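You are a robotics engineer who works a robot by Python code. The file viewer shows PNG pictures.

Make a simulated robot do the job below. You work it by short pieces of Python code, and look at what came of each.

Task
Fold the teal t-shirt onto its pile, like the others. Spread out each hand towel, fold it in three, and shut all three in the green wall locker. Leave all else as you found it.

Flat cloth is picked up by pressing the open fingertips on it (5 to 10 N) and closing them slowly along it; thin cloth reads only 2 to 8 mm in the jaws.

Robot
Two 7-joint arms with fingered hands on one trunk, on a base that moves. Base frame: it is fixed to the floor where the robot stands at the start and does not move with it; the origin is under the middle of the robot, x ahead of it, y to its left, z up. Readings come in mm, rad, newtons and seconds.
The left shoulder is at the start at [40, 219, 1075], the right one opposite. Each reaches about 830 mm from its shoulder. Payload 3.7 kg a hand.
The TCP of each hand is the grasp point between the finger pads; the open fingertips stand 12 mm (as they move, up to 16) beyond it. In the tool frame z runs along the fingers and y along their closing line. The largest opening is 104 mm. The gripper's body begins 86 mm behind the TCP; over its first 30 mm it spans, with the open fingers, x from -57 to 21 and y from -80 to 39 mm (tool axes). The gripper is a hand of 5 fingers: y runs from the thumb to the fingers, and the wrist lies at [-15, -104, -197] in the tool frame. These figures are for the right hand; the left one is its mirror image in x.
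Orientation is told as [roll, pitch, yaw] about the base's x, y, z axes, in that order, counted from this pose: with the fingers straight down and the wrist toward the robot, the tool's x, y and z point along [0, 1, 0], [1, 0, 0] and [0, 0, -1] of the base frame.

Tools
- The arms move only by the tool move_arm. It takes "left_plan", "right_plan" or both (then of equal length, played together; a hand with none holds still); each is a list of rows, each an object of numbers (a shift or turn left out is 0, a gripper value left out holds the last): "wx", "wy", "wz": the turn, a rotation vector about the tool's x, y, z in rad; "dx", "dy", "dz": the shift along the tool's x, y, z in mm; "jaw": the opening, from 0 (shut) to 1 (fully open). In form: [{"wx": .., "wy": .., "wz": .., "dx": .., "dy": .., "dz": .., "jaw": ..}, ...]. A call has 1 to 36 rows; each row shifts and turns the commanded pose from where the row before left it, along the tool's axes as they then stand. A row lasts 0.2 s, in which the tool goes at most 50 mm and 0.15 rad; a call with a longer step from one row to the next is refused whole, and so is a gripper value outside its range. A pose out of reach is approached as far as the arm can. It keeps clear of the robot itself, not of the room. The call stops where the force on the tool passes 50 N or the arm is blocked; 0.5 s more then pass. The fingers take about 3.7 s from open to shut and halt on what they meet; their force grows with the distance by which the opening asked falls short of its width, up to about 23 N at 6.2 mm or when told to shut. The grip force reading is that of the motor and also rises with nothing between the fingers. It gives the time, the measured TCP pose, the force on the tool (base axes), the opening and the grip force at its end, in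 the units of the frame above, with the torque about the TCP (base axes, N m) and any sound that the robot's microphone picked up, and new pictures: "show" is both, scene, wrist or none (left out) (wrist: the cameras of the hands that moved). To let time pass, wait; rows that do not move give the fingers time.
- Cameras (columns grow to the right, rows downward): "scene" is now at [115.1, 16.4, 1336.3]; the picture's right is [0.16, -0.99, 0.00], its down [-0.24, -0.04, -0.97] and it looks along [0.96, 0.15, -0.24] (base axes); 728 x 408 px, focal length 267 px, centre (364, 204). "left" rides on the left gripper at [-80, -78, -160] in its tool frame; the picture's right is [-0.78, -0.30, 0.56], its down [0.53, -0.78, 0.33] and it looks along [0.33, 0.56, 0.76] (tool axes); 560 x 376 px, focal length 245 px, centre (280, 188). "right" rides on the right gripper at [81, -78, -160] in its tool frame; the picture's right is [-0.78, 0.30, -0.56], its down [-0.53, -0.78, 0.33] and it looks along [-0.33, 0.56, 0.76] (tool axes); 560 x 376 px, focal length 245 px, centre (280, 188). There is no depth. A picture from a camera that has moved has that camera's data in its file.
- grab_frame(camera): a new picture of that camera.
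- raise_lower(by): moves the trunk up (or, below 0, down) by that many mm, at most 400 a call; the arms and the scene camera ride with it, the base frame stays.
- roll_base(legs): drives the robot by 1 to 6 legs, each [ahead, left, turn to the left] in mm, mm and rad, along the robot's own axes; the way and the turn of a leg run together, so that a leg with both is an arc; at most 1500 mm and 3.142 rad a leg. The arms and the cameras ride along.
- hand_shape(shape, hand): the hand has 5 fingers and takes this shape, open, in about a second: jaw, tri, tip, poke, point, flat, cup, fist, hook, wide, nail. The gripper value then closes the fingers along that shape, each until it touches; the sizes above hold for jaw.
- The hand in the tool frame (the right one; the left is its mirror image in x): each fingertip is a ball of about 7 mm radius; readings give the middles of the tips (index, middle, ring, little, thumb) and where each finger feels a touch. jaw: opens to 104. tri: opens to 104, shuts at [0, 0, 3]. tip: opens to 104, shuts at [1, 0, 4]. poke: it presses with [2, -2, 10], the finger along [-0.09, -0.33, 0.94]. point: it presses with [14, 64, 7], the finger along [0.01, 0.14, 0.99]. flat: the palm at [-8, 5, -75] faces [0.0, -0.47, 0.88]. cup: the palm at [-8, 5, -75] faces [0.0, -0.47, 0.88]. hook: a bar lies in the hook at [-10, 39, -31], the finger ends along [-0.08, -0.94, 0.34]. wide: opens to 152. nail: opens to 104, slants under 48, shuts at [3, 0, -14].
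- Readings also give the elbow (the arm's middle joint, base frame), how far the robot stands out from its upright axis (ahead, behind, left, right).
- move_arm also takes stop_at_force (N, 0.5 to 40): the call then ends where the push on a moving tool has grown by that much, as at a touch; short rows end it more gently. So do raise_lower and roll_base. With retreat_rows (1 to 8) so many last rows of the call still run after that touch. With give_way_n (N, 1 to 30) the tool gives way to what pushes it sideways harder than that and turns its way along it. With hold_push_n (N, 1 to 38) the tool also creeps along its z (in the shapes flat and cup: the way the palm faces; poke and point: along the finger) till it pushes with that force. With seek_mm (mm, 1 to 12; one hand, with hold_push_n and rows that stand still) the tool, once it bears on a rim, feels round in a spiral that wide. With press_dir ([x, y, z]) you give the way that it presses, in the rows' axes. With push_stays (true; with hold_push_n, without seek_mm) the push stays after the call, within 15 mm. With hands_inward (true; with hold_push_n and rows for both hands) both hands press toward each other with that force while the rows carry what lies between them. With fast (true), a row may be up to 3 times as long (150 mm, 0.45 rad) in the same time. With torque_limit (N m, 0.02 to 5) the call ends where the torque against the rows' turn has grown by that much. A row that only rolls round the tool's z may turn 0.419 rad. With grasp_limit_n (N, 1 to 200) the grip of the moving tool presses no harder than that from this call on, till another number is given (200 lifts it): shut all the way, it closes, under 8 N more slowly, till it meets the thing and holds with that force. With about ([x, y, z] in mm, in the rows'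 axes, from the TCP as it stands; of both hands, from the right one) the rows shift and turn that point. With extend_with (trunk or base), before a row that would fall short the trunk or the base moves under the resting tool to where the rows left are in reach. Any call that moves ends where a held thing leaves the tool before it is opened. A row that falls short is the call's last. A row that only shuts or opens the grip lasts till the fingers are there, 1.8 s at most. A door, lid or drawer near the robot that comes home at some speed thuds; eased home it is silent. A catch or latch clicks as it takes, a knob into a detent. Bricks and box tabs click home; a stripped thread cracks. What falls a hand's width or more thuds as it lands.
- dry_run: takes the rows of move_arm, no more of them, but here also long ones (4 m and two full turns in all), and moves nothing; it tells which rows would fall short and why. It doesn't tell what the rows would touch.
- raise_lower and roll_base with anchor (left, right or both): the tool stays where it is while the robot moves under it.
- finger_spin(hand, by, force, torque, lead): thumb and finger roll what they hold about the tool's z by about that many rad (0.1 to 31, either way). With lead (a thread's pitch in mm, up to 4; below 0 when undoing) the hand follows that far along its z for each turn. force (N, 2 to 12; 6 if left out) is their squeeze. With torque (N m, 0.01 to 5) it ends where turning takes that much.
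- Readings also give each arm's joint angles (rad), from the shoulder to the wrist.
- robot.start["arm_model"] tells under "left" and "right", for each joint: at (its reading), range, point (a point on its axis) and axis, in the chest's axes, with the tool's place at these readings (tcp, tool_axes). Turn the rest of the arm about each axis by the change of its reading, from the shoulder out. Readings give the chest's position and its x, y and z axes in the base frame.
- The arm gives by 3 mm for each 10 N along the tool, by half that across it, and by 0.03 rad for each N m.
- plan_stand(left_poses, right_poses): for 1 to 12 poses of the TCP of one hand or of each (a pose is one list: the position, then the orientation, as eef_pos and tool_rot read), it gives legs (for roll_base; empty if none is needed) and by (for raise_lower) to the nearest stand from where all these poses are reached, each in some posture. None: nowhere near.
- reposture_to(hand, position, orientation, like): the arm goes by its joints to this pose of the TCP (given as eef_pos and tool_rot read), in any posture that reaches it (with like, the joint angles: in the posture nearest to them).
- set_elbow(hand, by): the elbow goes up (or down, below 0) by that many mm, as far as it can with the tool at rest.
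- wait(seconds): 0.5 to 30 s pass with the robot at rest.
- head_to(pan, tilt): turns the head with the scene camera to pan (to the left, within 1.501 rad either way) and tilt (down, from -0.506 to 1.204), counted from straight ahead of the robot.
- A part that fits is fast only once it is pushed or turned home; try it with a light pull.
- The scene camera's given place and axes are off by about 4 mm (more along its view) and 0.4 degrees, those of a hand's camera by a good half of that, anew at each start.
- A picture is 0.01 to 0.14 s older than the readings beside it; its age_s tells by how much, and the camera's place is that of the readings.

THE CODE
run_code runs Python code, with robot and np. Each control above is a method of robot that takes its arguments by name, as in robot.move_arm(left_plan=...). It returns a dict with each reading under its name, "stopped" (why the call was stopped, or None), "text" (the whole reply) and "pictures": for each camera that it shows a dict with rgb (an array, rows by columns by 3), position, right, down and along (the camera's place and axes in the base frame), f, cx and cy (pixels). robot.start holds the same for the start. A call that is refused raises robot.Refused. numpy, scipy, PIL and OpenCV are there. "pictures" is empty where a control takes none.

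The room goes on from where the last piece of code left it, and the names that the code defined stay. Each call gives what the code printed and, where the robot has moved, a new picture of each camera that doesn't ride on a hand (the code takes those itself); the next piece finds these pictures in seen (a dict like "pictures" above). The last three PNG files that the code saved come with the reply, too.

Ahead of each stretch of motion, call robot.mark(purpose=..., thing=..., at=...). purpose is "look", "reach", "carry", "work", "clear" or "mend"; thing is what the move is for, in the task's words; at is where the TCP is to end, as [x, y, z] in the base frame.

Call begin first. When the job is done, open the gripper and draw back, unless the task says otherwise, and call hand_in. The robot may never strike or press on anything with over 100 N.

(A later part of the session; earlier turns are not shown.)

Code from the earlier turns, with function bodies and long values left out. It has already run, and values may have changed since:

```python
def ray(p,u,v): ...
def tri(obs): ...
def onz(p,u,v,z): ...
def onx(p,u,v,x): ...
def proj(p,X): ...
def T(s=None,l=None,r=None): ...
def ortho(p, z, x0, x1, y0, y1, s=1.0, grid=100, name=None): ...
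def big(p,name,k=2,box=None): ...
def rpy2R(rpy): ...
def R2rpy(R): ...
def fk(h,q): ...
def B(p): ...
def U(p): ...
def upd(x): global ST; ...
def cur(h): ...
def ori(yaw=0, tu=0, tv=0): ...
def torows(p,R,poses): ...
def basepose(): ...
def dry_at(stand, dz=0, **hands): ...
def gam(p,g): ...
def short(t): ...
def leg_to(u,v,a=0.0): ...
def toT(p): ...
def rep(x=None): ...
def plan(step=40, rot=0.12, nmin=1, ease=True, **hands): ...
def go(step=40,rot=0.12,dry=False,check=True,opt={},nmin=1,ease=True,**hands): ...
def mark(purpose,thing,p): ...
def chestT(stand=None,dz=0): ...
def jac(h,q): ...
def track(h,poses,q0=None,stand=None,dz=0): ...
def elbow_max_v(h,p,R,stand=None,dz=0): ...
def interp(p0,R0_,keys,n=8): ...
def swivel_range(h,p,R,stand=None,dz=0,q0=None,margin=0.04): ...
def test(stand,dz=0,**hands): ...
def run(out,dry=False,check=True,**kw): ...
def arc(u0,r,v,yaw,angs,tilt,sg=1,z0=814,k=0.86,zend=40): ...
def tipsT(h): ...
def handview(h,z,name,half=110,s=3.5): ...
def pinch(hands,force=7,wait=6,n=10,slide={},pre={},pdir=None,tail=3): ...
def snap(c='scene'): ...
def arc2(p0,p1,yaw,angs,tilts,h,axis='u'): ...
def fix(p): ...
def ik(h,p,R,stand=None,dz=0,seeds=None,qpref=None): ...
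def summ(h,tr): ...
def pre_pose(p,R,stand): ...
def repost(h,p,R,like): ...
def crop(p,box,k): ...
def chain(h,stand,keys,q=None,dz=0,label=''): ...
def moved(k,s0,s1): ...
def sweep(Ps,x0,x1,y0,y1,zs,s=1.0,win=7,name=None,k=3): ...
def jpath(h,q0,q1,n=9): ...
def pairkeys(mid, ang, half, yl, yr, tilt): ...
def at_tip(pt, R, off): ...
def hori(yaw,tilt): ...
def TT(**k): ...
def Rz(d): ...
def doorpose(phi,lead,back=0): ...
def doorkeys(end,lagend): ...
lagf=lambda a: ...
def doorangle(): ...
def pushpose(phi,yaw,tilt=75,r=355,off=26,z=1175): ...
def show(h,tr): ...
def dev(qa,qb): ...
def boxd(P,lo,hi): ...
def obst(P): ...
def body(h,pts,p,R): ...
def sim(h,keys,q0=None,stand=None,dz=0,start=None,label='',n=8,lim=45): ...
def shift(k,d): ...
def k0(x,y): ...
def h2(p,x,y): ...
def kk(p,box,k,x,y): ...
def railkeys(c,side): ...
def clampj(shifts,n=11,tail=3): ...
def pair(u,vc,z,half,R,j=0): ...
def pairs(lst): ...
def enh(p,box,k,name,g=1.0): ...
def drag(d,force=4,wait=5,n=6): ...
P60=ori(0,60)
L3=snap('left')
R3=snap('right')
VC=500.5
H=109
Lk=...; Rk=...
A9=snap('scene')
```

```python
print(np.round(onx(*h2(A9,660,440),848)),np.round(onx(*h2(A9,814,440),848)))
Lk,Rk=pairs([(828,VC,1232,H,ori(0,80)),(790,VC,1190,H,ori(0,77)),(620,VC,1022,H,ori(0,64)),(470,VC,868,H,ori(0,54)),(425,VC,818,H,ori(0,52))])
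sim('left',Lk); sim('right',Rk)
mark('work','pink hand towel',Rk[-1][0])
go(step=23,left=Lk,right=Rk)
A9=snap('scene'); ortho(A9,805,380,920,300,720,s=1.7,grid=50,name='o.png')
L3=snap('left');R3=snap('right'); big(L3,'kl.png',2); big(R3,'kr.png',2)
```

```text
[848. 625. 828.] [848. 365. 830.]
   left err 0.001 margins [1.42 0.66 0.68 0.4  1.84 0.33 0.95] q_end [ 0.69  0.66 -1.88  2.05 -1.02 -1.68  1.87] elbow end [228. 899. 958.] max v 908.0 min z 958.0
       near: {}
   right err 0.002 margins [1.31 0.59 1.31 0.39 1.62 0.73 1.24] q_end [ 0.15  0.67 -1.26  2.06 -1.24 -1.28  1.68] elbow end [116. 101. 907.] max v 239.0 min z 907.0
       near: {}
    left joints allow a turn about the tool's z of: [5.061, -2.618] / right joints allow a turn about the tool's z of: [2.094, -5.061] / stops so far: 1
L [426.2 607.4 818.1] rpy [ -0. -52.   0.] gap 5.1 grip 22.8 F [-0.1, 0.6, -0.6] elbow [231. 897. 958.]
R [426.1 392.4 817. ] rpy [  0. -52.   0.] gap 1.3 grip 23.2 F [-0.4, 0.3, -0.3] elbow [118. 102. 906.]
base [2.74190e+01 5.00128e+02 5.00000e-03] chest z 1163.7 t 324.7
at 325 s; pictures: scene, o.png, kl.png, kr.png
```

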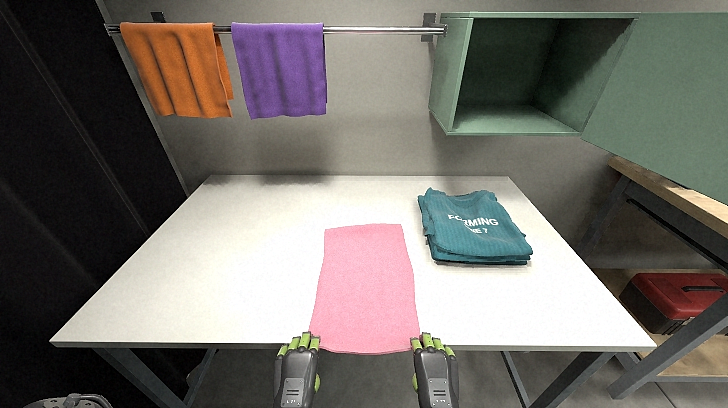

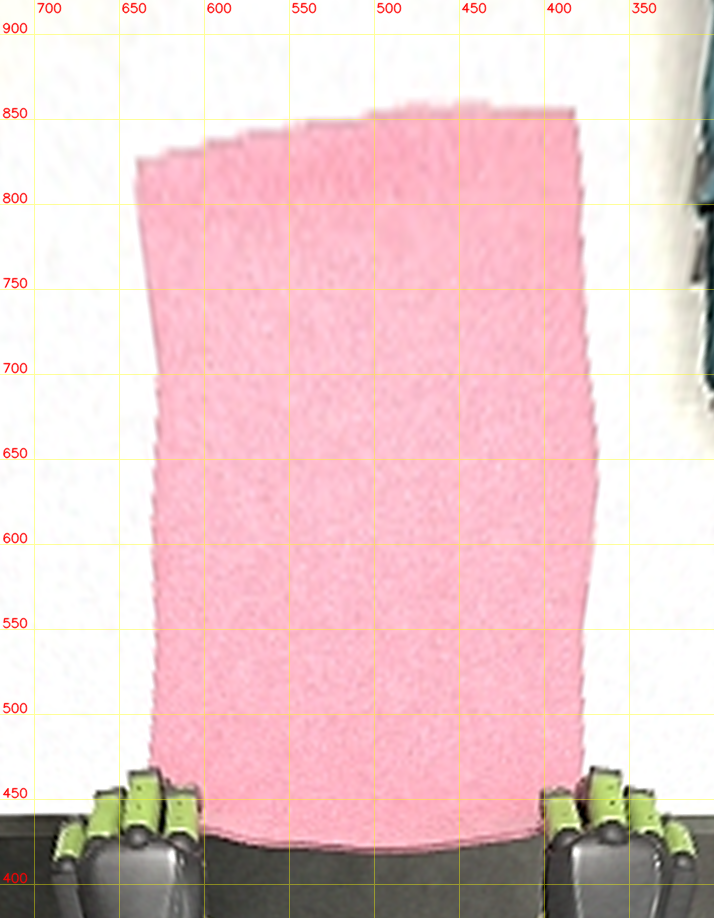

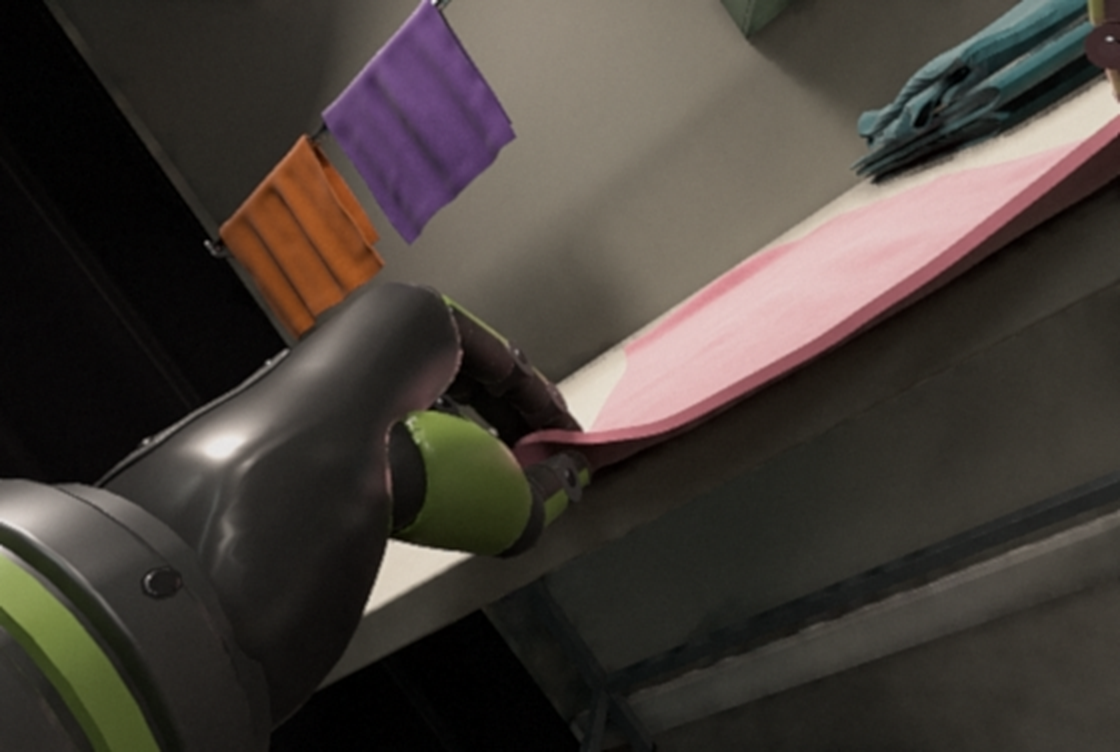

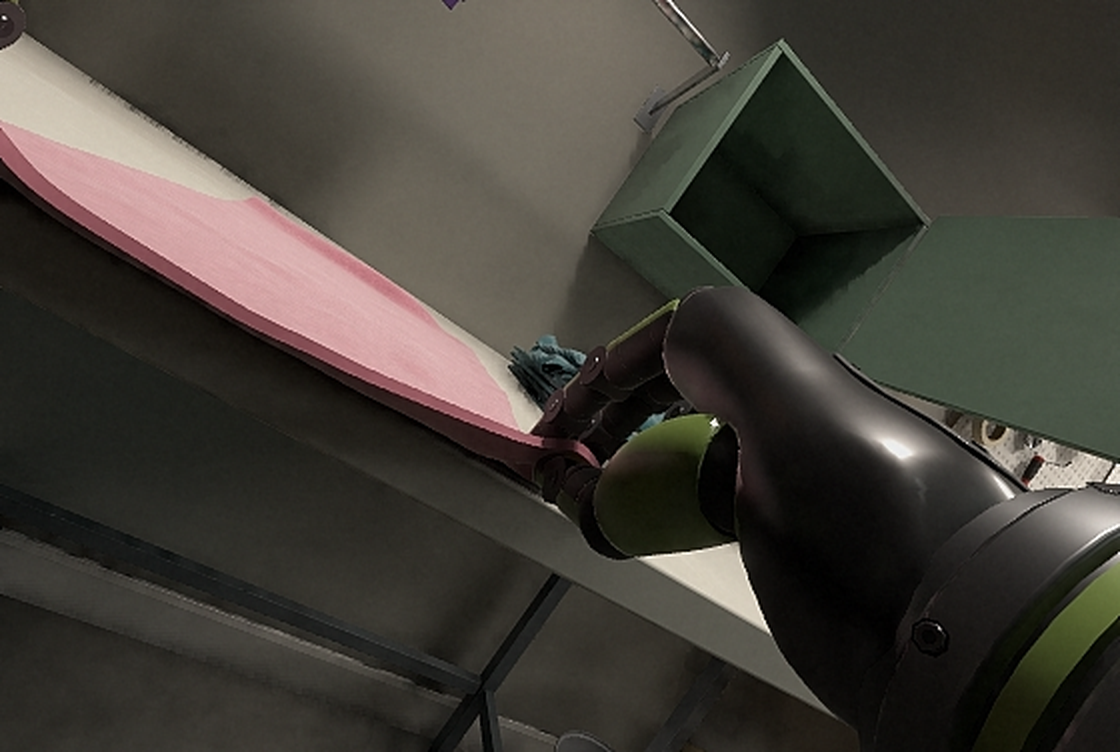

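```python
Lk,Rk=pairs([(436,VC,860,H,ori(0,50)),(466,VC,932,H,ori(0,45))])
sim('left',Lk); sim('right',Rk)
mark('work','pink hand towel',[336,391,932])
go(step=20,left=Lk,right=Rk)
rep(robot.roll_base(legs=[leg_to(-100,500,0.0)]))
A9=snap('scene'); ortho(A9,805,380,920,300,720,s=1.7,grid=50,name='o.png')
L3=snap('left');R3=snap('right'); big(L3,'kl.png',1); big(R3,'kr.png',1)
```

```text
left err 0.001 margins [1.86 1.05 0.68 0.14 1.86 0.32 1.14] q_end [ 0.94  0.73 -1.68  2.37 -0.56 -1.67  1.6 ] elbow end [ 266.  917. 1016.] max v 917.0 min z 961.0
       near: {}
   right err 0.002 margins [1.31 1.06 1.31 0.14 1.63 0.62 1.34] q_end [ 0.37  0.65 -1.08  2.38 -0.7  -1.39  1.22] elbow end [174. 104. 923.] max v 104.0 min z 907.0
       near: {}
    left joints allow a turn about the tool's z of: [1.92, -1.396] / right joints allow a turn about the tool's z of: [1.396, -5.76] / stops so far: 1
L [466.5 609.7 931.5] rpy [  0. -45.   0.] gap 5.1 grip 23.1 F [0.0, 0.1, -0.6] elbow [ 267.  917. 1016.]
R [466.6 391.8 932.1] rpy [  0. -45.  -0.] gap 1.1 grip 22.8 F [-0.4, 0.9, -0.3] elbow [177. 103. 923.]
base [2.74190e+01 5.00128e+02 5.00000e-03] chest z 1163.8 t 327.6
    stops so far: 1
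L [339.4 605.9 931.3] rpy [ -0. -45.  -0.] gap 5.1 grip 23.0 F [0.1, 0.2, -0.3] elbow [ 143.  914. 1015.]
R [338.  388.  932.1] rpy [  0. -45.  -1.] gap 1.1 grip 22.7 F [0.0, 0.9, -0.6] elbow [ 47. 101. 923.]
base [-9.36790e+01  4.99707e+02  3.00000e-03] chest z 1163.8 t 329.5
at 330 s; pictures: scene, o.png, kl.png, kr.png
```

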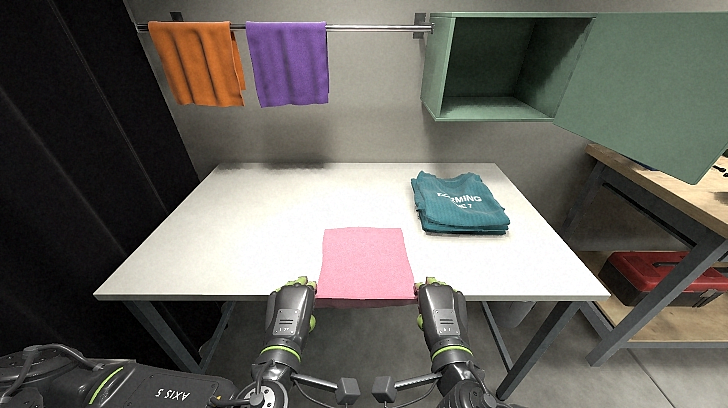

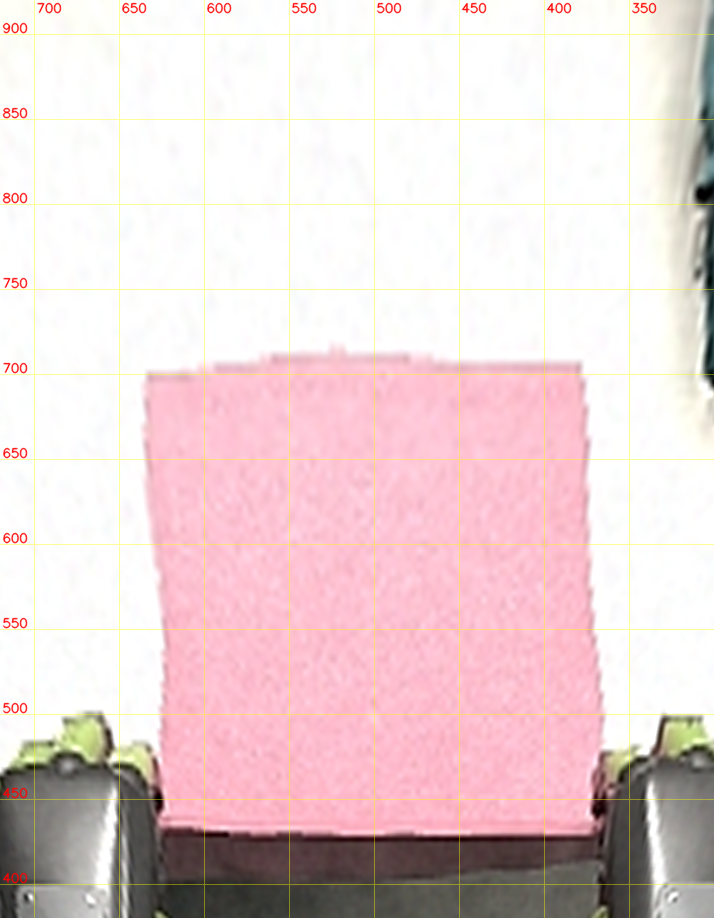

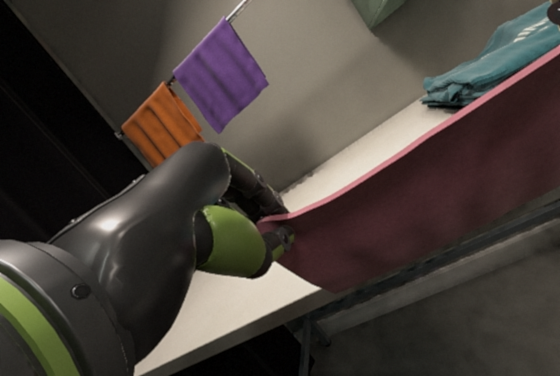

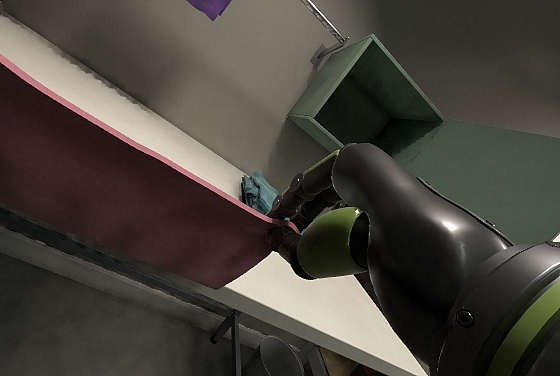

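```python
VC=498
Lk,Rk=pairs([(395,VC,945,H,ori(0,32)),(440,VC,925,H,ori(0,18)),(487,VC,874,H,ori(0,3)),(528,VC,831,H,ori(0,-10))])
sim('left',Lk); sim('right',Rk)
mark('work','pink hand towel',Rk[-1][0])
go(step=16,left=Lk,right=Rk)
A9=snap('scene'); ortho(A9,809,380,780,300,720,s=2,grid=50,name='o.png')
L3=snap('left');R3=snap('right'); big(L3,'kl.png',2); big(R3,'kr.png',2)
```

```text
left err 0.002 margins [1.73 0.75 0.9  0.14 1.95 0.34 1.41] q_end [ 1.24  0.35 -1.37  1.13  0.91 -1.17  0.84] elbow end [ 235.  810. 1068.] max v 916.0 min z 1019.0
       near: {'table': (39, 'fing')}
   right err 0.002 margins [1.54 0.64 1.49 0.12 2.22 0.51 1.8 ] q_end [ 0.97  0.24 -0.83  1.15  0.53 -1.38  0.61] elbow end [ 212.  221. 1001.] max v 221.0 min z 925.0
       near: {'table': (39, 'fing')}
    left joints allow a turn about the tool's z of: [1.047, -1.047] / right joints allow a turn about the tool's z of: [1.047, -1.047] / stops so far: 1
L [527.9 606.7 830.7] rpy [-0. 10. -0.] gap 4.9 grip 23.2 F [-0.3, 0.2, -0.3] elbow [ 231.  809. 1067.]
R [528.8 389.7 831. ] rpy [ 0. 10. -0.] gap 1.1 grip 23.0 F [-0.9, 1.1, 0.2] elbow [208. 225. 999.]
base [-9.35790e+01  4.99704e+02  3.00000e-03] chest z 1163.3 t 334.4
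at 334 s; pictures: scene, o.png, kl.png, kr.png
```

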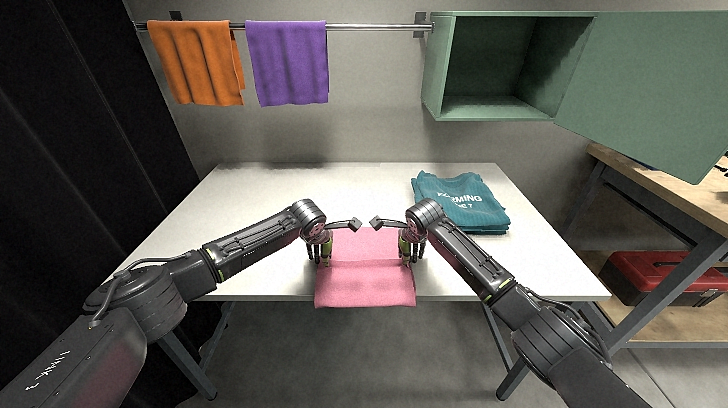

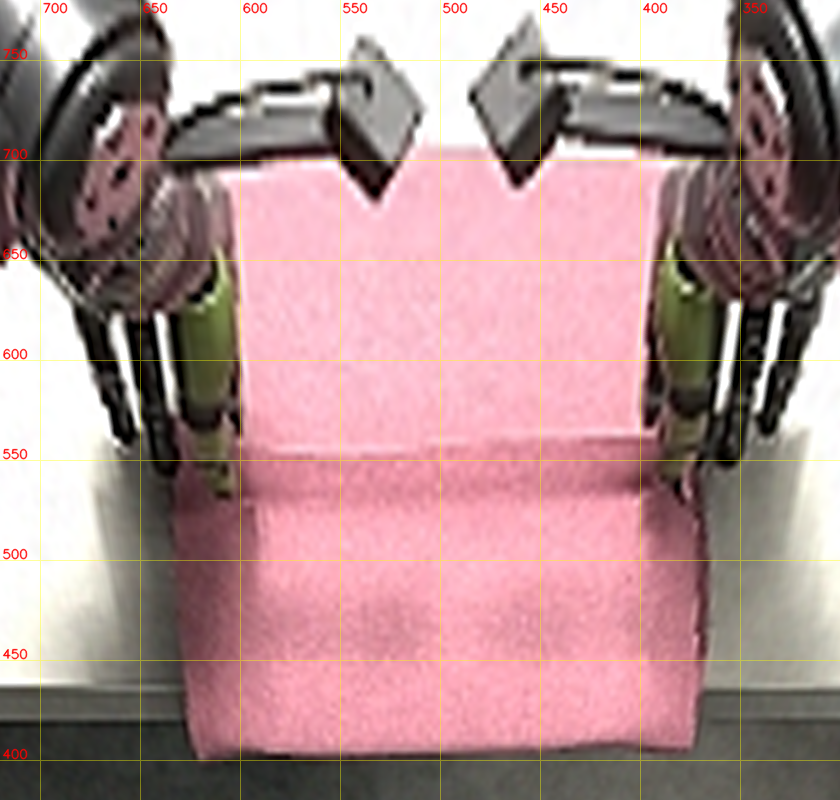

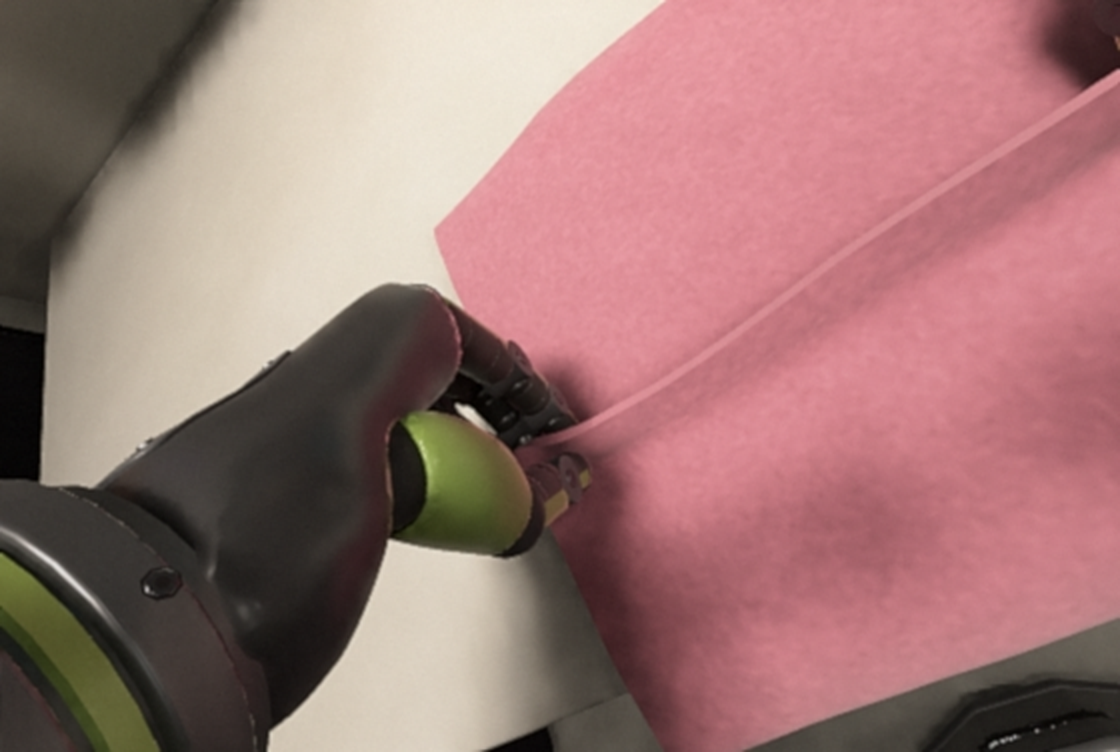

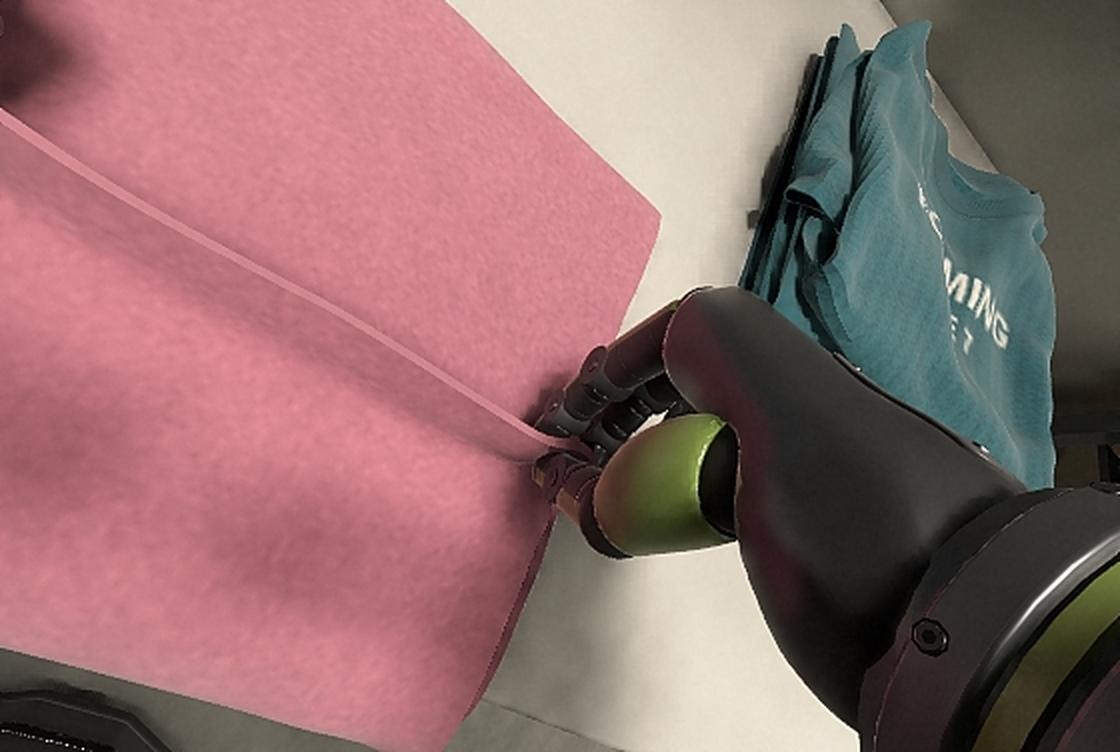

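```python
Lk,Rk=pairs([(536,VC,832,H,ori(0,-10),0.15),(546,VC,836,H,ori(0,-8),0.32)])
mark('clear','pink hand towel',Rk[-1][0])
go(step=6,nmin=6,ease=False,left=Lk,right=Rk)
A9=snap('scene'); ortho(A9,809,380,780,300,720,s=2,grid=50,name='o1.png')
Lk,Rk=pairs([(540,VC,862,H,ori(0,-2),0.4),(460,VC,866,H,ori(0,18),0.55),(400,VC,830,H,ori(0,45),0.6),(400,VC,806,H,P60,0.6)])
sim('left',Lk); sim('right',Rk)
mark('reach','pink hand towel',[428,389,806])
go(step=22,left=Lk,right=Rk)
A9=snap('scene'); ortho(A9,809,380,780,300,720,s=2,grid=50,name='o.png')
L3=snap('left');R3=snap('right'); big(L3,'kl.png',2); big(R3,'kr.png',2)
```

```text
left joints allow a turn about the tool's z of: [1.047, -1.047] / right joints allow a turn about the tool's z of: [1.047, -1.047] / stops so far: 1
L [546.4 607.7 835.6] rpy [ 0.  8. -0.] gap 30.8 grip 0.1 F [0.2, 0.6, -0.2] elbow [ 235.  800. 1069.]
R [545.6 387.6 835.7] rpy [0. 8. 0.] gap 32.1 grip 0.1 F [-0.5, 0.7, -0.1] elbow [ 214.  229. 1006.]
base [-9.35790e+01  4.99704e+02  3.00000e-03] chest z 1163.3 t 336.8
   left err 0.002 margins [1.72 0.73 0.87 0.53 1.77 0.55 0.99] q_end [ 0.68  0.58 -1.7   1.71 -1.09 -1.45  2.01] elbow end [117. 877. 947.] max v 900.0 min z 947.0
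       near: {}
   right err 0.0 margins [1.33 0.62 1.55 0.52 1.45 0.65 1.14] q_end [ 0.18  0.5  -1.02  1.72 -1.41 -1.01  1.86] elbow end [  9. 144. 884.] max v 227.0 min z 884.0
       near: {}
    left joints allow a turn about the tool's z of: [5.236, -2.443] / right joints allow a turn about the tool's z of: [1.745, -5.236] / stops so far: 1
L [399.3 605.7 806.6] rpy [  0. -60.   0.] gap 64.0 grip 0.0 F [0.3, 0.5, -0.3] elbow [119. 874. 951.]
R [398.8 389.6 806. ] rpy [ -0. -60.   0.] gap 61.0 grip 0.0 F [-0.2, 0.4, -0.1] elbow [ 12. 140. 887.]
base [-9.35790e+01  4.99704e+02  3.00000e-03] chest z 1163.1 t 339.9
at 340 s; pictures: scene, o.png, kl.png, kr.png
```

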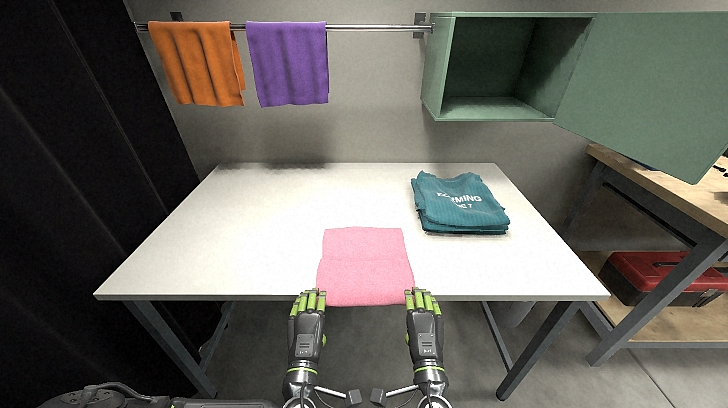

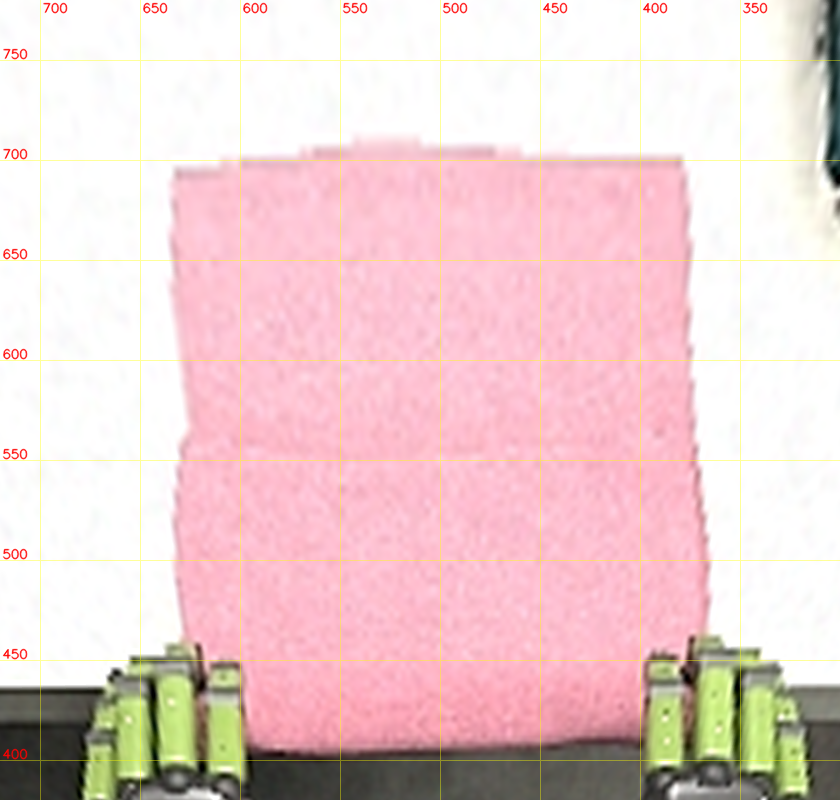

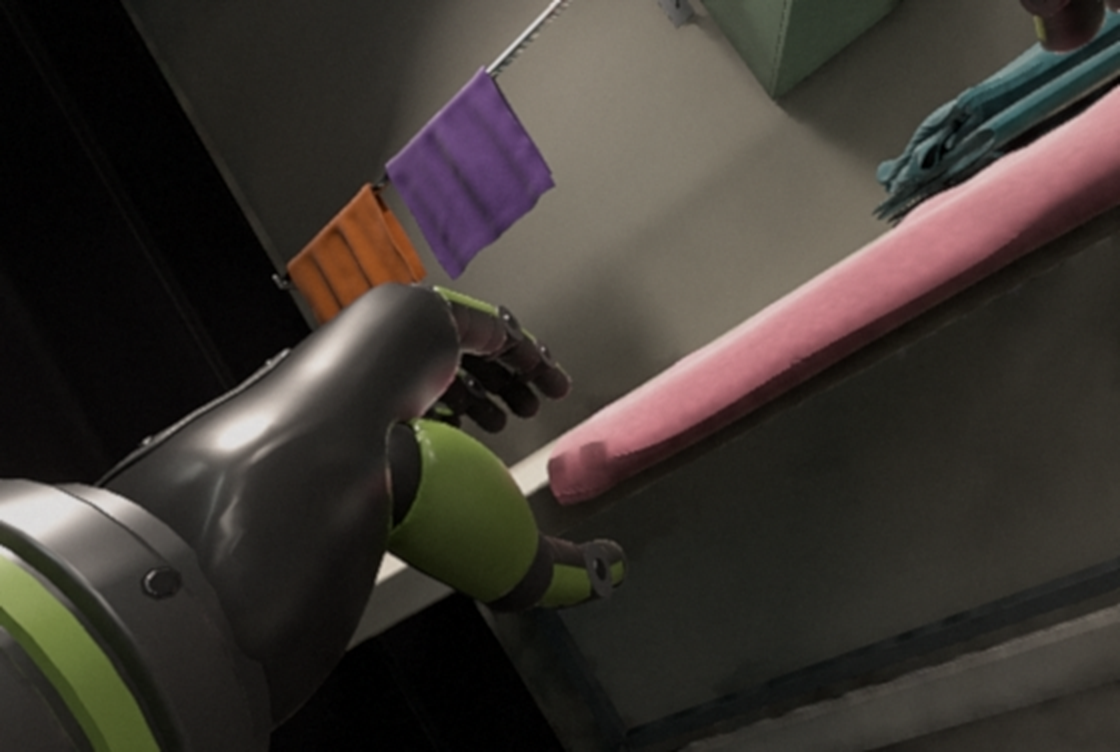

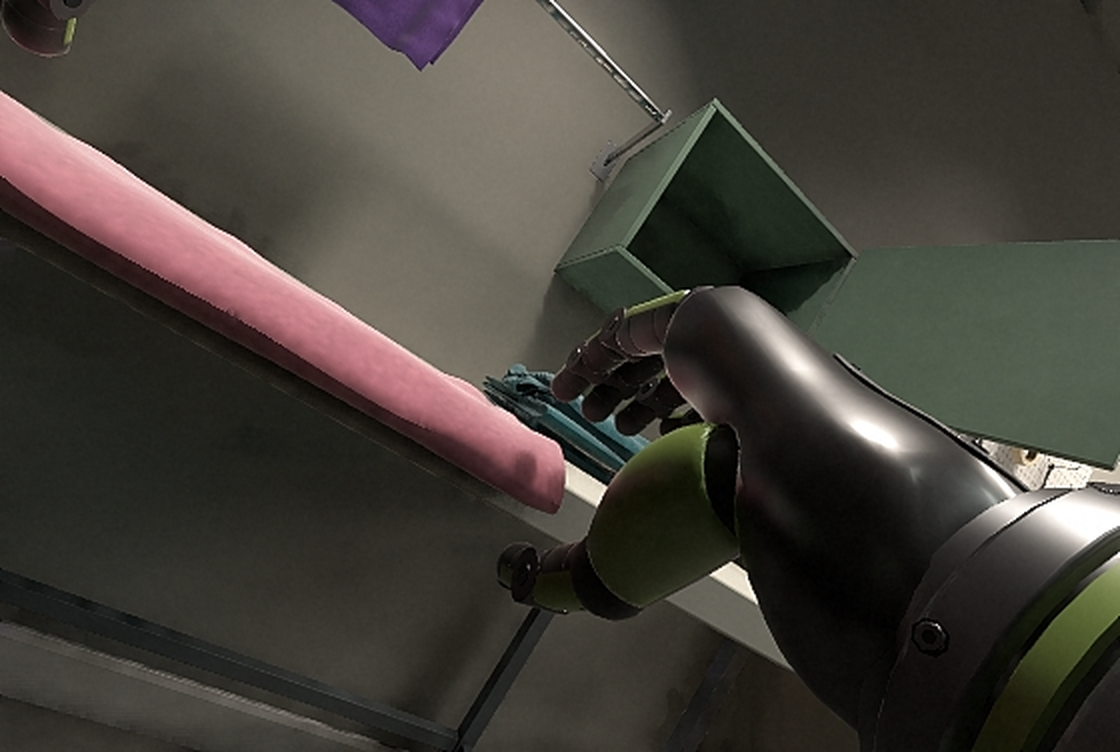

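```python
def uz(p,x,y,u): 
    r=onx(p,x,y,u); return np.round(r,1)
print('scene near boundary', [np.round(onz(A9,330,306.5,z)) for z in (809,800,790)], [np.round(onz(A9,400,304.5,z)) for z in (809,800,790)])
for nm,p,pts in (('L',L3,dict(bot=(595,497),tip=(600,465),top=(575,428),edge=(535,492),edgebot=(545,535))),('R',R3,dict(bot=(525,503),tip=(520,478),top=(540,435),edge=(585,503),edgebot=(570,540)))):
    for k,(x,y) in pts.items():
        if k=='edge': print(nm,k,np.round(onz(*h2(p,x,y),800)),uz(*h2(p,x,y),443))
        else: print(nm,k,[uz(*h2(p,x,y),u) for u in (412,425,443)])
```

```text
scene near boundary [array([403., 585., 809.]), array([409., 586., 800.]), array([416., 588., 790.])] [array([409., 412., 809.]), array([416., 411., 800.]), array([422., 410., 790.])]
L bot [array([412. , 609.6, 788.8]), array([425. , 615.4, 786.9]), array([443. , 623.3, 784.1])]
L tip [array([412. , 600.2, 799. ]), array([425. , 605.2, 797.7]), array([443. , 612.3, 796. ])]
L top [array([412. , 600.7, 817.2]), array([425. , 605.9, 817.2]), array([443. , 613. , 817.1])]
L edge [454. 656. 800.] [443.  649.7 800.9]
L edgebot [array([412. , 639.2, 785.3]), array([425., 647., 783.]), array([443. , 657.7, 779.9])]
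R bot [array([412. , 385.5, 787. ]), array([425. , 379.7, 784.9]), array([443. , 371.8, 781.8])]
R tip [array([412. , 393.4, 794.9]), array([425. , 388.2, 793.2]), array([443. , 381. , 790.9])]
R top [array([412. , 396.1, 814.2]), array([425. , 391.1, 813.9]), array([443. , 384.2, 813.4])]
R edge [409. 363. 800.] [443.  343.8 796.5]
R edgebot [array([412. , 358.1, 782.7]), array([425. , 350.5, 780.2]), array([443. , 340. , 776.8])]
at 340 s; pictures: none, as the robot has not moved
```

```python
P80=ori(0,80)
Lk=[(np.array([414,603,804.]),ori(0,72),0.58),(np.array([431,602,803.]),P80,0.52)]
Rk=[(np.array([412,390,803.]),ori(0,72),0.58),(np.array([428,391,801.]),P80,0.52)]
sim('left',Lk); sim('right',Rk)
go(step=12,left=Lk,right=Rk)
clampj({'left':[0,0,2],'right':[0,0,2]},n=8,tail=1)
L3=snap('left');R3=snap('right'); big(L3,'kl.png',2); big(R3,'kr.png',2)
```

```text
left err 0.001 margins [1.82 0.79 0.8  0.83 1.5  0.39 0.7 ] q_end [ 0.67  0.38 -1.76  1.24 -1.36 -1.61  2.31] elbow end [130. 821. 926.] max v 872.0 min z 926.0
       near: {}
   right err 0.001 margins [1.36 0.78 1.41 0.81 1.04 0.73 0.68] q_end [ 0.32  0.37 -1.15  1.26 -1.82 -1.28  2.32] elbow end [ 50. 183. 880.] max v 183.0 min z 880.0
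       near: {}
    left joints allow a turn about the tool's z of: [5.061, -1.396] / right joints allow a turn about the tool's z of: [1.396, -1.396] / stops so far: 1
L [430.8 602.4 803.1] rpy [  1. -80.  -1.] gap 54.0 grip 0.3 F [-0.1, 0.6, -0.4] elbow [128. 821. 928.]
R [428.3 390.1 801.4] rpy [ -1. -80.   1.] gap 53.6 grip 0.0 F [-0.4, 0.5, -0.3] elbow [ 48. 183. 880.]
base [-9.35790e+01  4.99704e+02  3.00000e-03] chest z 1163.5 t 341.2
    left_mean force: [-0.1, 0.64, 0.23] / right_mean force: [-0.15, 0.54, -0.07] / left joints allow a turn about the tool's z of: [5.061, -1.396] / right joints allow a turn about the tool's z of: [1.396, -1.396] / stops so far: 1
L [430.9 602.3 805.1] rpy [  1. -80.  -1.] gap 8.9 grip 23.0 F [-0.5, 0.8, 1.4] elbow [128. 822. 929.]
R [428.4 389.7 803.8] rpy [ -1. -80.   1.] gap 9.1 grip 23.5 F [-0.3, 0.6, 0.0] elbow [ 47. 182. 880.]
base [-9.35790e+01  4.99704e+02  3.00000e-03] chest z 1163.6 t 344.5
at 344 s; pictures: scene, kl.png, kr.png
```

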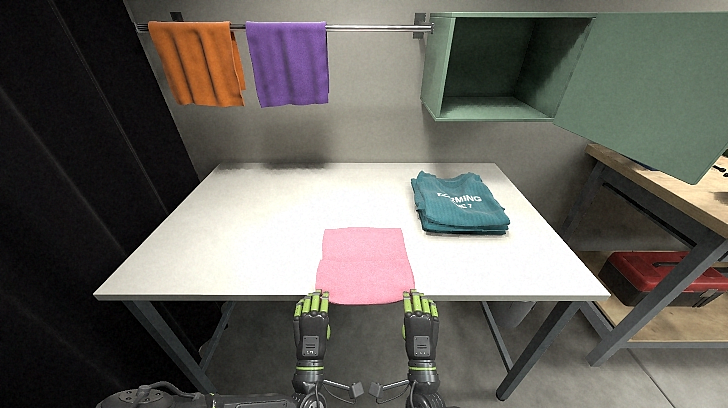

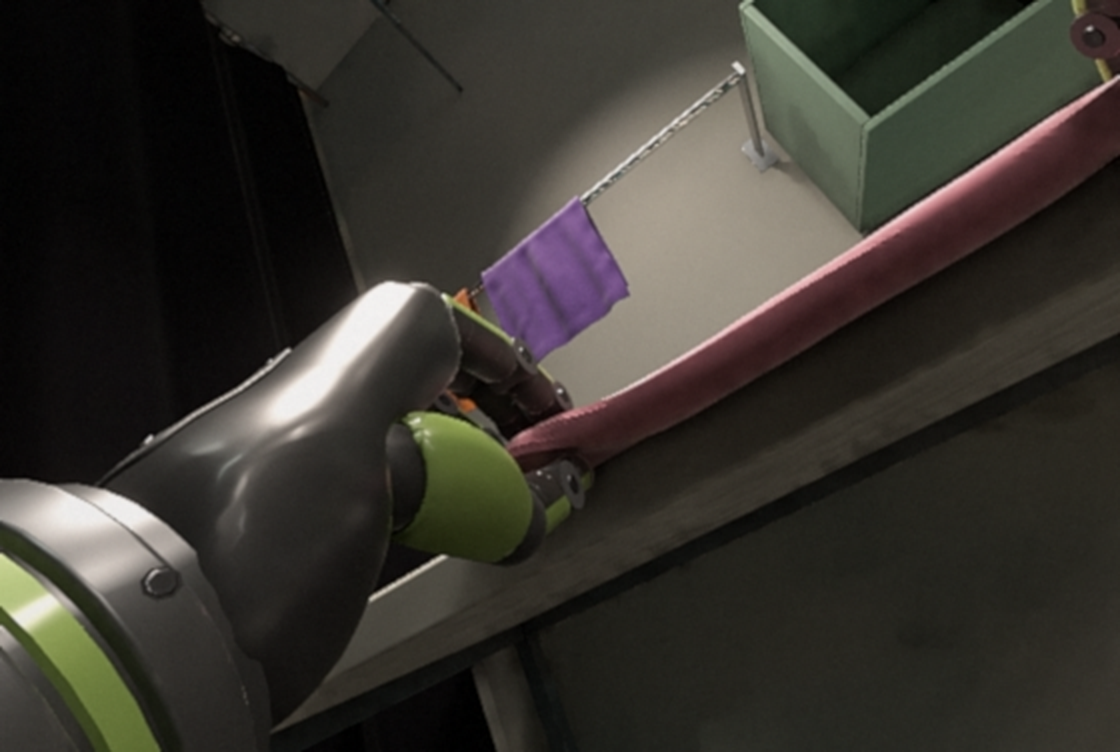

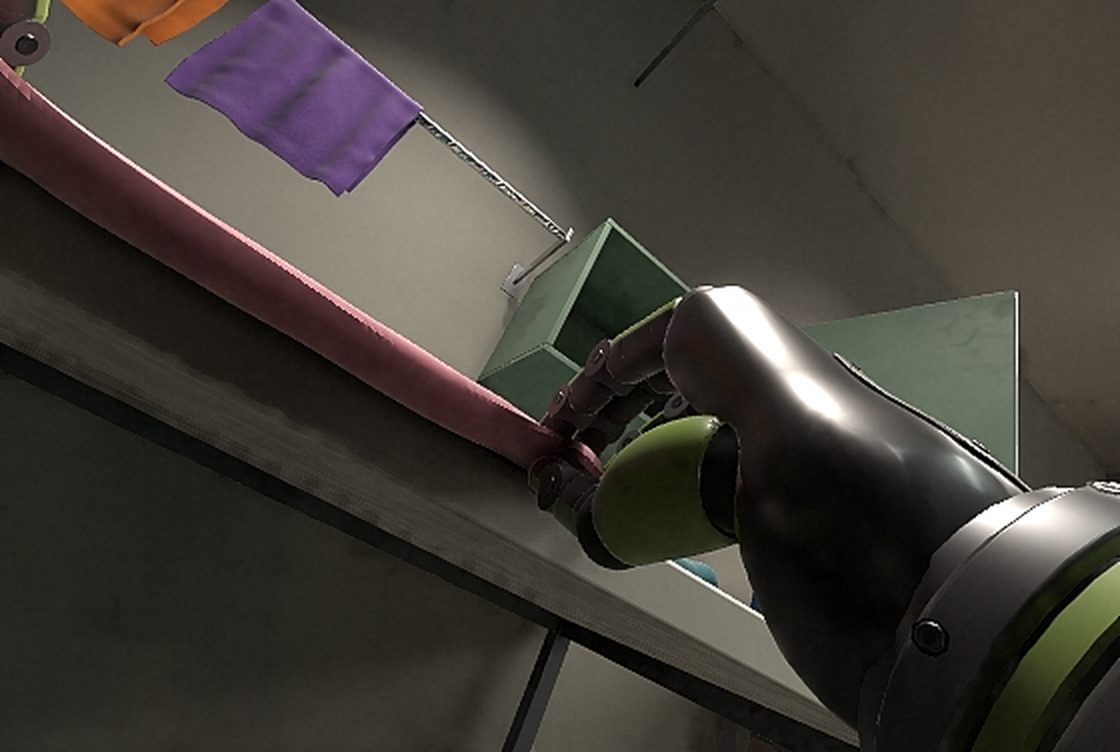

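```python
VC=496; H=106.5
Lk,Rk=pairs([(420,VC,835,H,ori(0,72)),(400,VC,885,H,ori(0,58)),(392,VC,932,H,ori(0,40))])
sim('left',Lk); sim('right',Rk)
mark('work','pink hand towel',[532,390,838])
go(step=16,left=Lk,right=Rk)
A9=snap('scene'); ortho(A9,805,380,780,300,720,s=2,grid=50,name='o.png')
L3=snap('left');R3=snap('right'); big(L3,'kl.png',1); big(R3,'kr.png',1)
```

```text
left err 0.002 margins [1.83 0.81 0.81 0.26 1.52 0.41 0.73] q_end [ 0.95  0.7  -1.5   2.25 -0.35 -1.53  1.53] elbow end [ 154.  909. 1017.] max v 909.0 min z 931.0
       near: {}
   right err 0.001 margins [1.37 0.8  1.43 0.25 1.06 0.7  0.72] q_end [ 0.38  0.55 -0.87  2.27 -0.47 -1.3   1.05] elbow end [ 64. 129. 911.] max v 177.0 min z 881.0
       near: {}
    left joints allow a turn about the tool's z of: [1.745, -1.396] / right joints allow a turn about the tool's z of: [1.222, -5.585] / stops so far: 1
L [392.1 602.9 931.6] rpy [  0. -40.   0.] gap 6.5 grip 22.7 F [0.1, 0.5, -1.0] elbow [ 151.  909. 1019.]
R [391.9 390.  931.9] rpy [ -0. -40.   0.] gap 4.4 grip 22.8 F [-0.3, 1.2, -0.1] elbow [ 60. 130. 909.]
base [-9.35790e+01  4.99704e+02  3.00000e-03] chest z 1163.4 t 347.0
at 347 s; pictures: scene, o.png, kl.png, kr.png
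```

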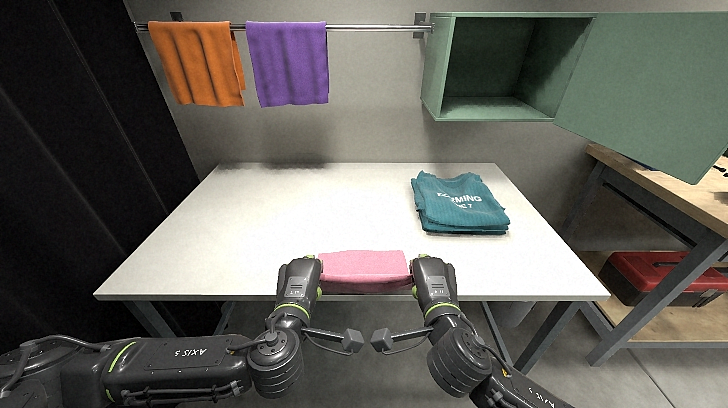

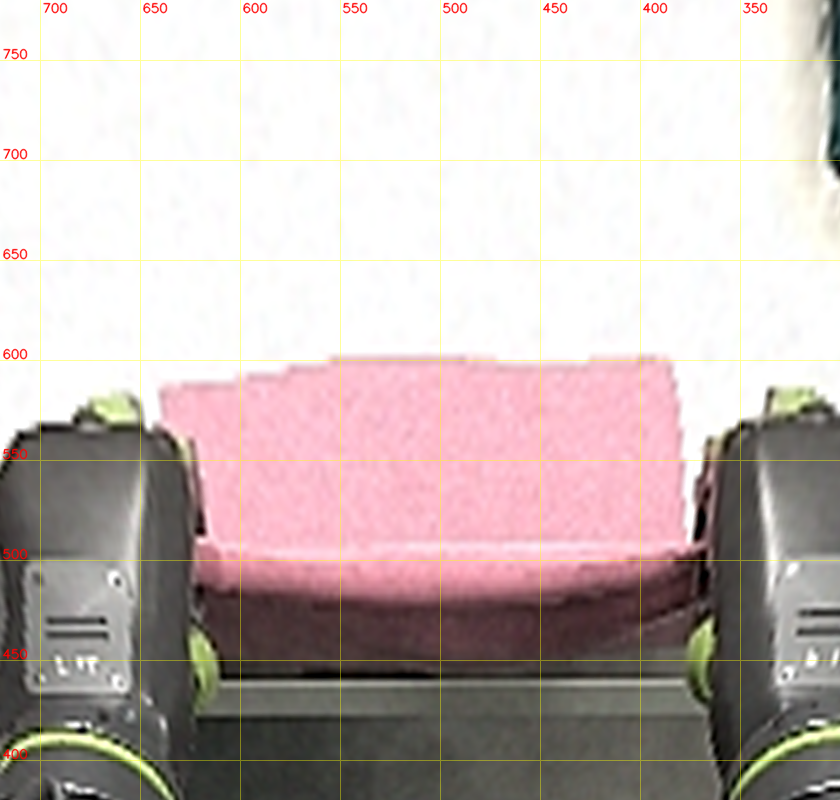

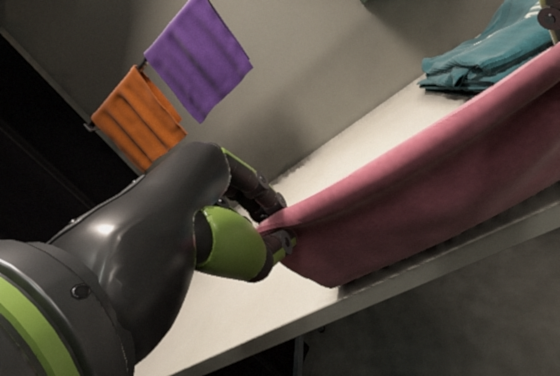

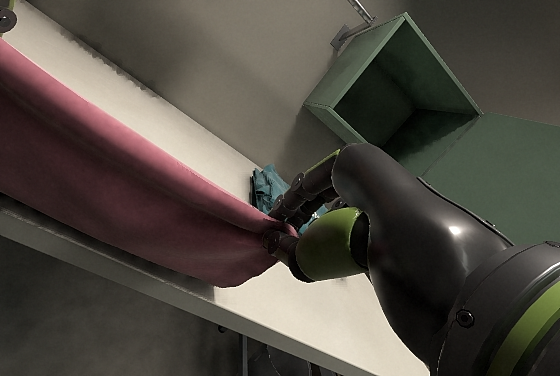

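```python
Lk,Rk=pairs([(352,VC,924,H,ori(0,44))])
sim('left',Lk); sim('right',Rk)
go(step=14,left=Lk,right=Rk)
A9=snap('scene'); ortho(A9,805,380,780,300,720,s=2,grid=50,name='o.png')
L3=snap('left');R3=snap('right'); big(L3,'kl.png',1); big(R3,'kr.png',1)
```

```text
left err 0.001 margins [2.02 1.1  0.97 0.18 2.3  0.38 1.44] q_end [ 0.87  0.71 -1.59  2.33 -0.56 -1.62  1.56] elbow end [ 139.  911. 1000.] max v 911.0 min z 1000.0
       near: {}
   right err 0.001 margins [1.4  0.95 1.64 0.17 2.18 0.71 1.88] q_end [ 0.25  0.58 -0.93  2.35 -0.69 -1.28  1.12] elbow end [ 26. 120. 902.] max v 129.0 min z 902.0
       near: {}
    left joints allow a turn about the tool's z of: [1.92, -1.396] / right joints allow a turn about the tool's z of: [1.222, -5.585] / stops so far: 1
L [351.5 602.5 924. ] rpy [ -1. -44.   0.] gap 6.1 grip 22.3 F [0.1, 0.5, -0.7] elbow [ 133.  912. 1000.]
R [351.6 390.2 923.7] rpy [ -0. -44.   0.] gap 4.4 grip 23.3 F [-0.1, 0.3, 0.0] elbow [ 25. 120. 902.]
base [-9.35790e+01  4.99704e+02  3.00000e-03] chest z 1163.6 t 348.5
at 349 s; pictures: scene, o.png, kl.png, kr.png
```

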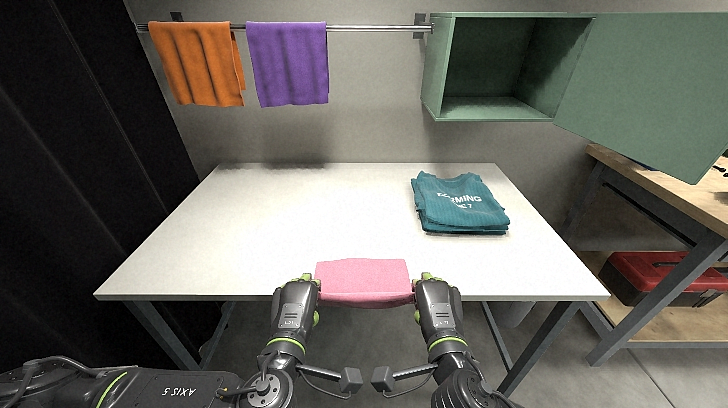

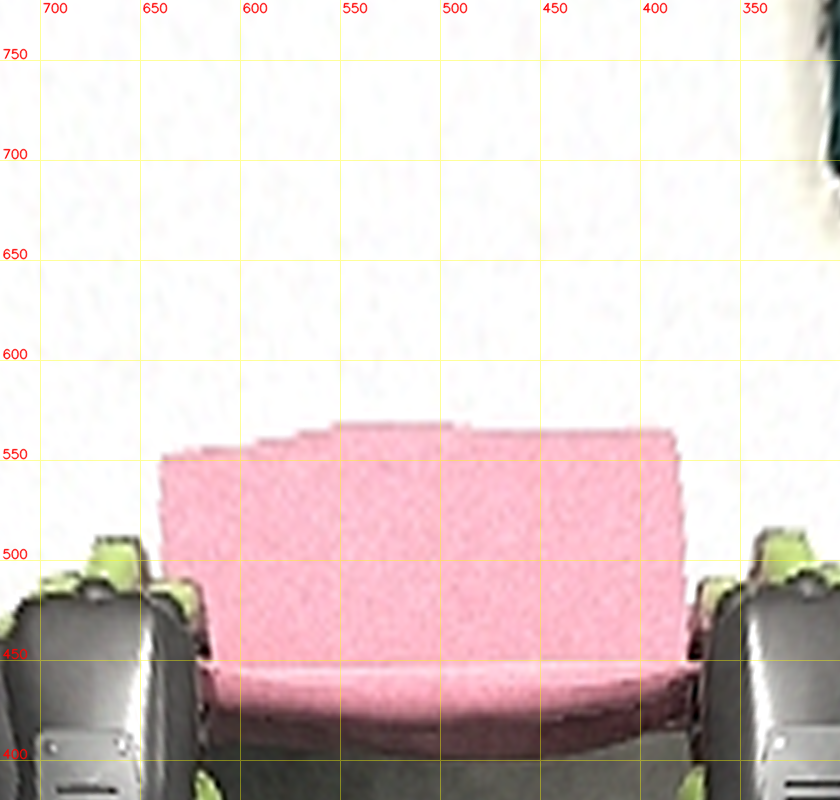

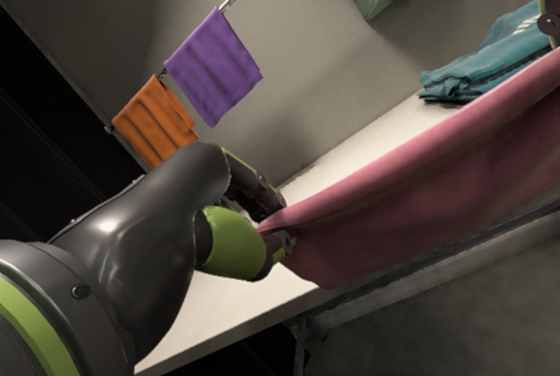

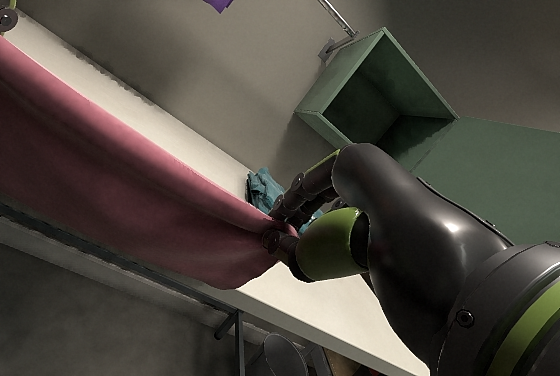

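```python
VC=500
Lk,Rk=pairs([(400,498,941,H,ori(0,30)),(445,VC,922,H,ori(0,16)),(490,VC,878,H,ori(0,2)),(532,VC+3,837,H,ori(0,-10))])
sim('left',Lk); sim('right',Rk)
mark('work','pink hand towel',Rk[-1][0])
go(step=16,left=Lk,right=Rk)
A9=snap('scene'); ortho(A9,812,380,780,300,720,s=2,grid=50,name='o.png')
L3=snap('left');R3=snap('right'); big(L3,'kl.png',2); big(R3,'kr.png',2)
```

```text
left err 0.002 margins [1.77 0.73 1.01 0.18 2.01 0.4  1.46] q_end [ 1.2   0.33 -1.27  1.12  0.86 -1.22  0.79] elbow end [ 233.  806. 1059.] max v 912.0 min z 1003.0
       near: {}
   right err 0.002 margins [1.44 0.57 1.65 0.17 2.25 0.48 1.91] q_end [ 0.94  0.17 -0.7   1.12  0.42 -1.42  0.54] elbow end [211. 242. 992.] max v 242.0 min z 904.0
       near: {}
    left joints allow a turn about the tool's z of: [1.047, -1.047] / right joints allow a turn about the tool's z of: [1.047, -1.047] / stops so far: 1
L [532.4 609.7 838.2] rpy [ 0. 10. -0.] gap 5.1 grip 22.3 F [-0.2, 0.3, 0.1] elbow [ 229.  806. 1060.]
R [532.4 395.4 837.4] rpy [-0. 10. -0.] gap 1.1 grip 22.8 F [-0.5, 0.6, 0.2] elbow [207. 243. 992.]
base [-9.35790e+01  4.99704e+02  3.00000e-03] chest z 1164.5 t 353.0
at 353 s; pictures: scene, o.png, kl.png, kr.png
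```

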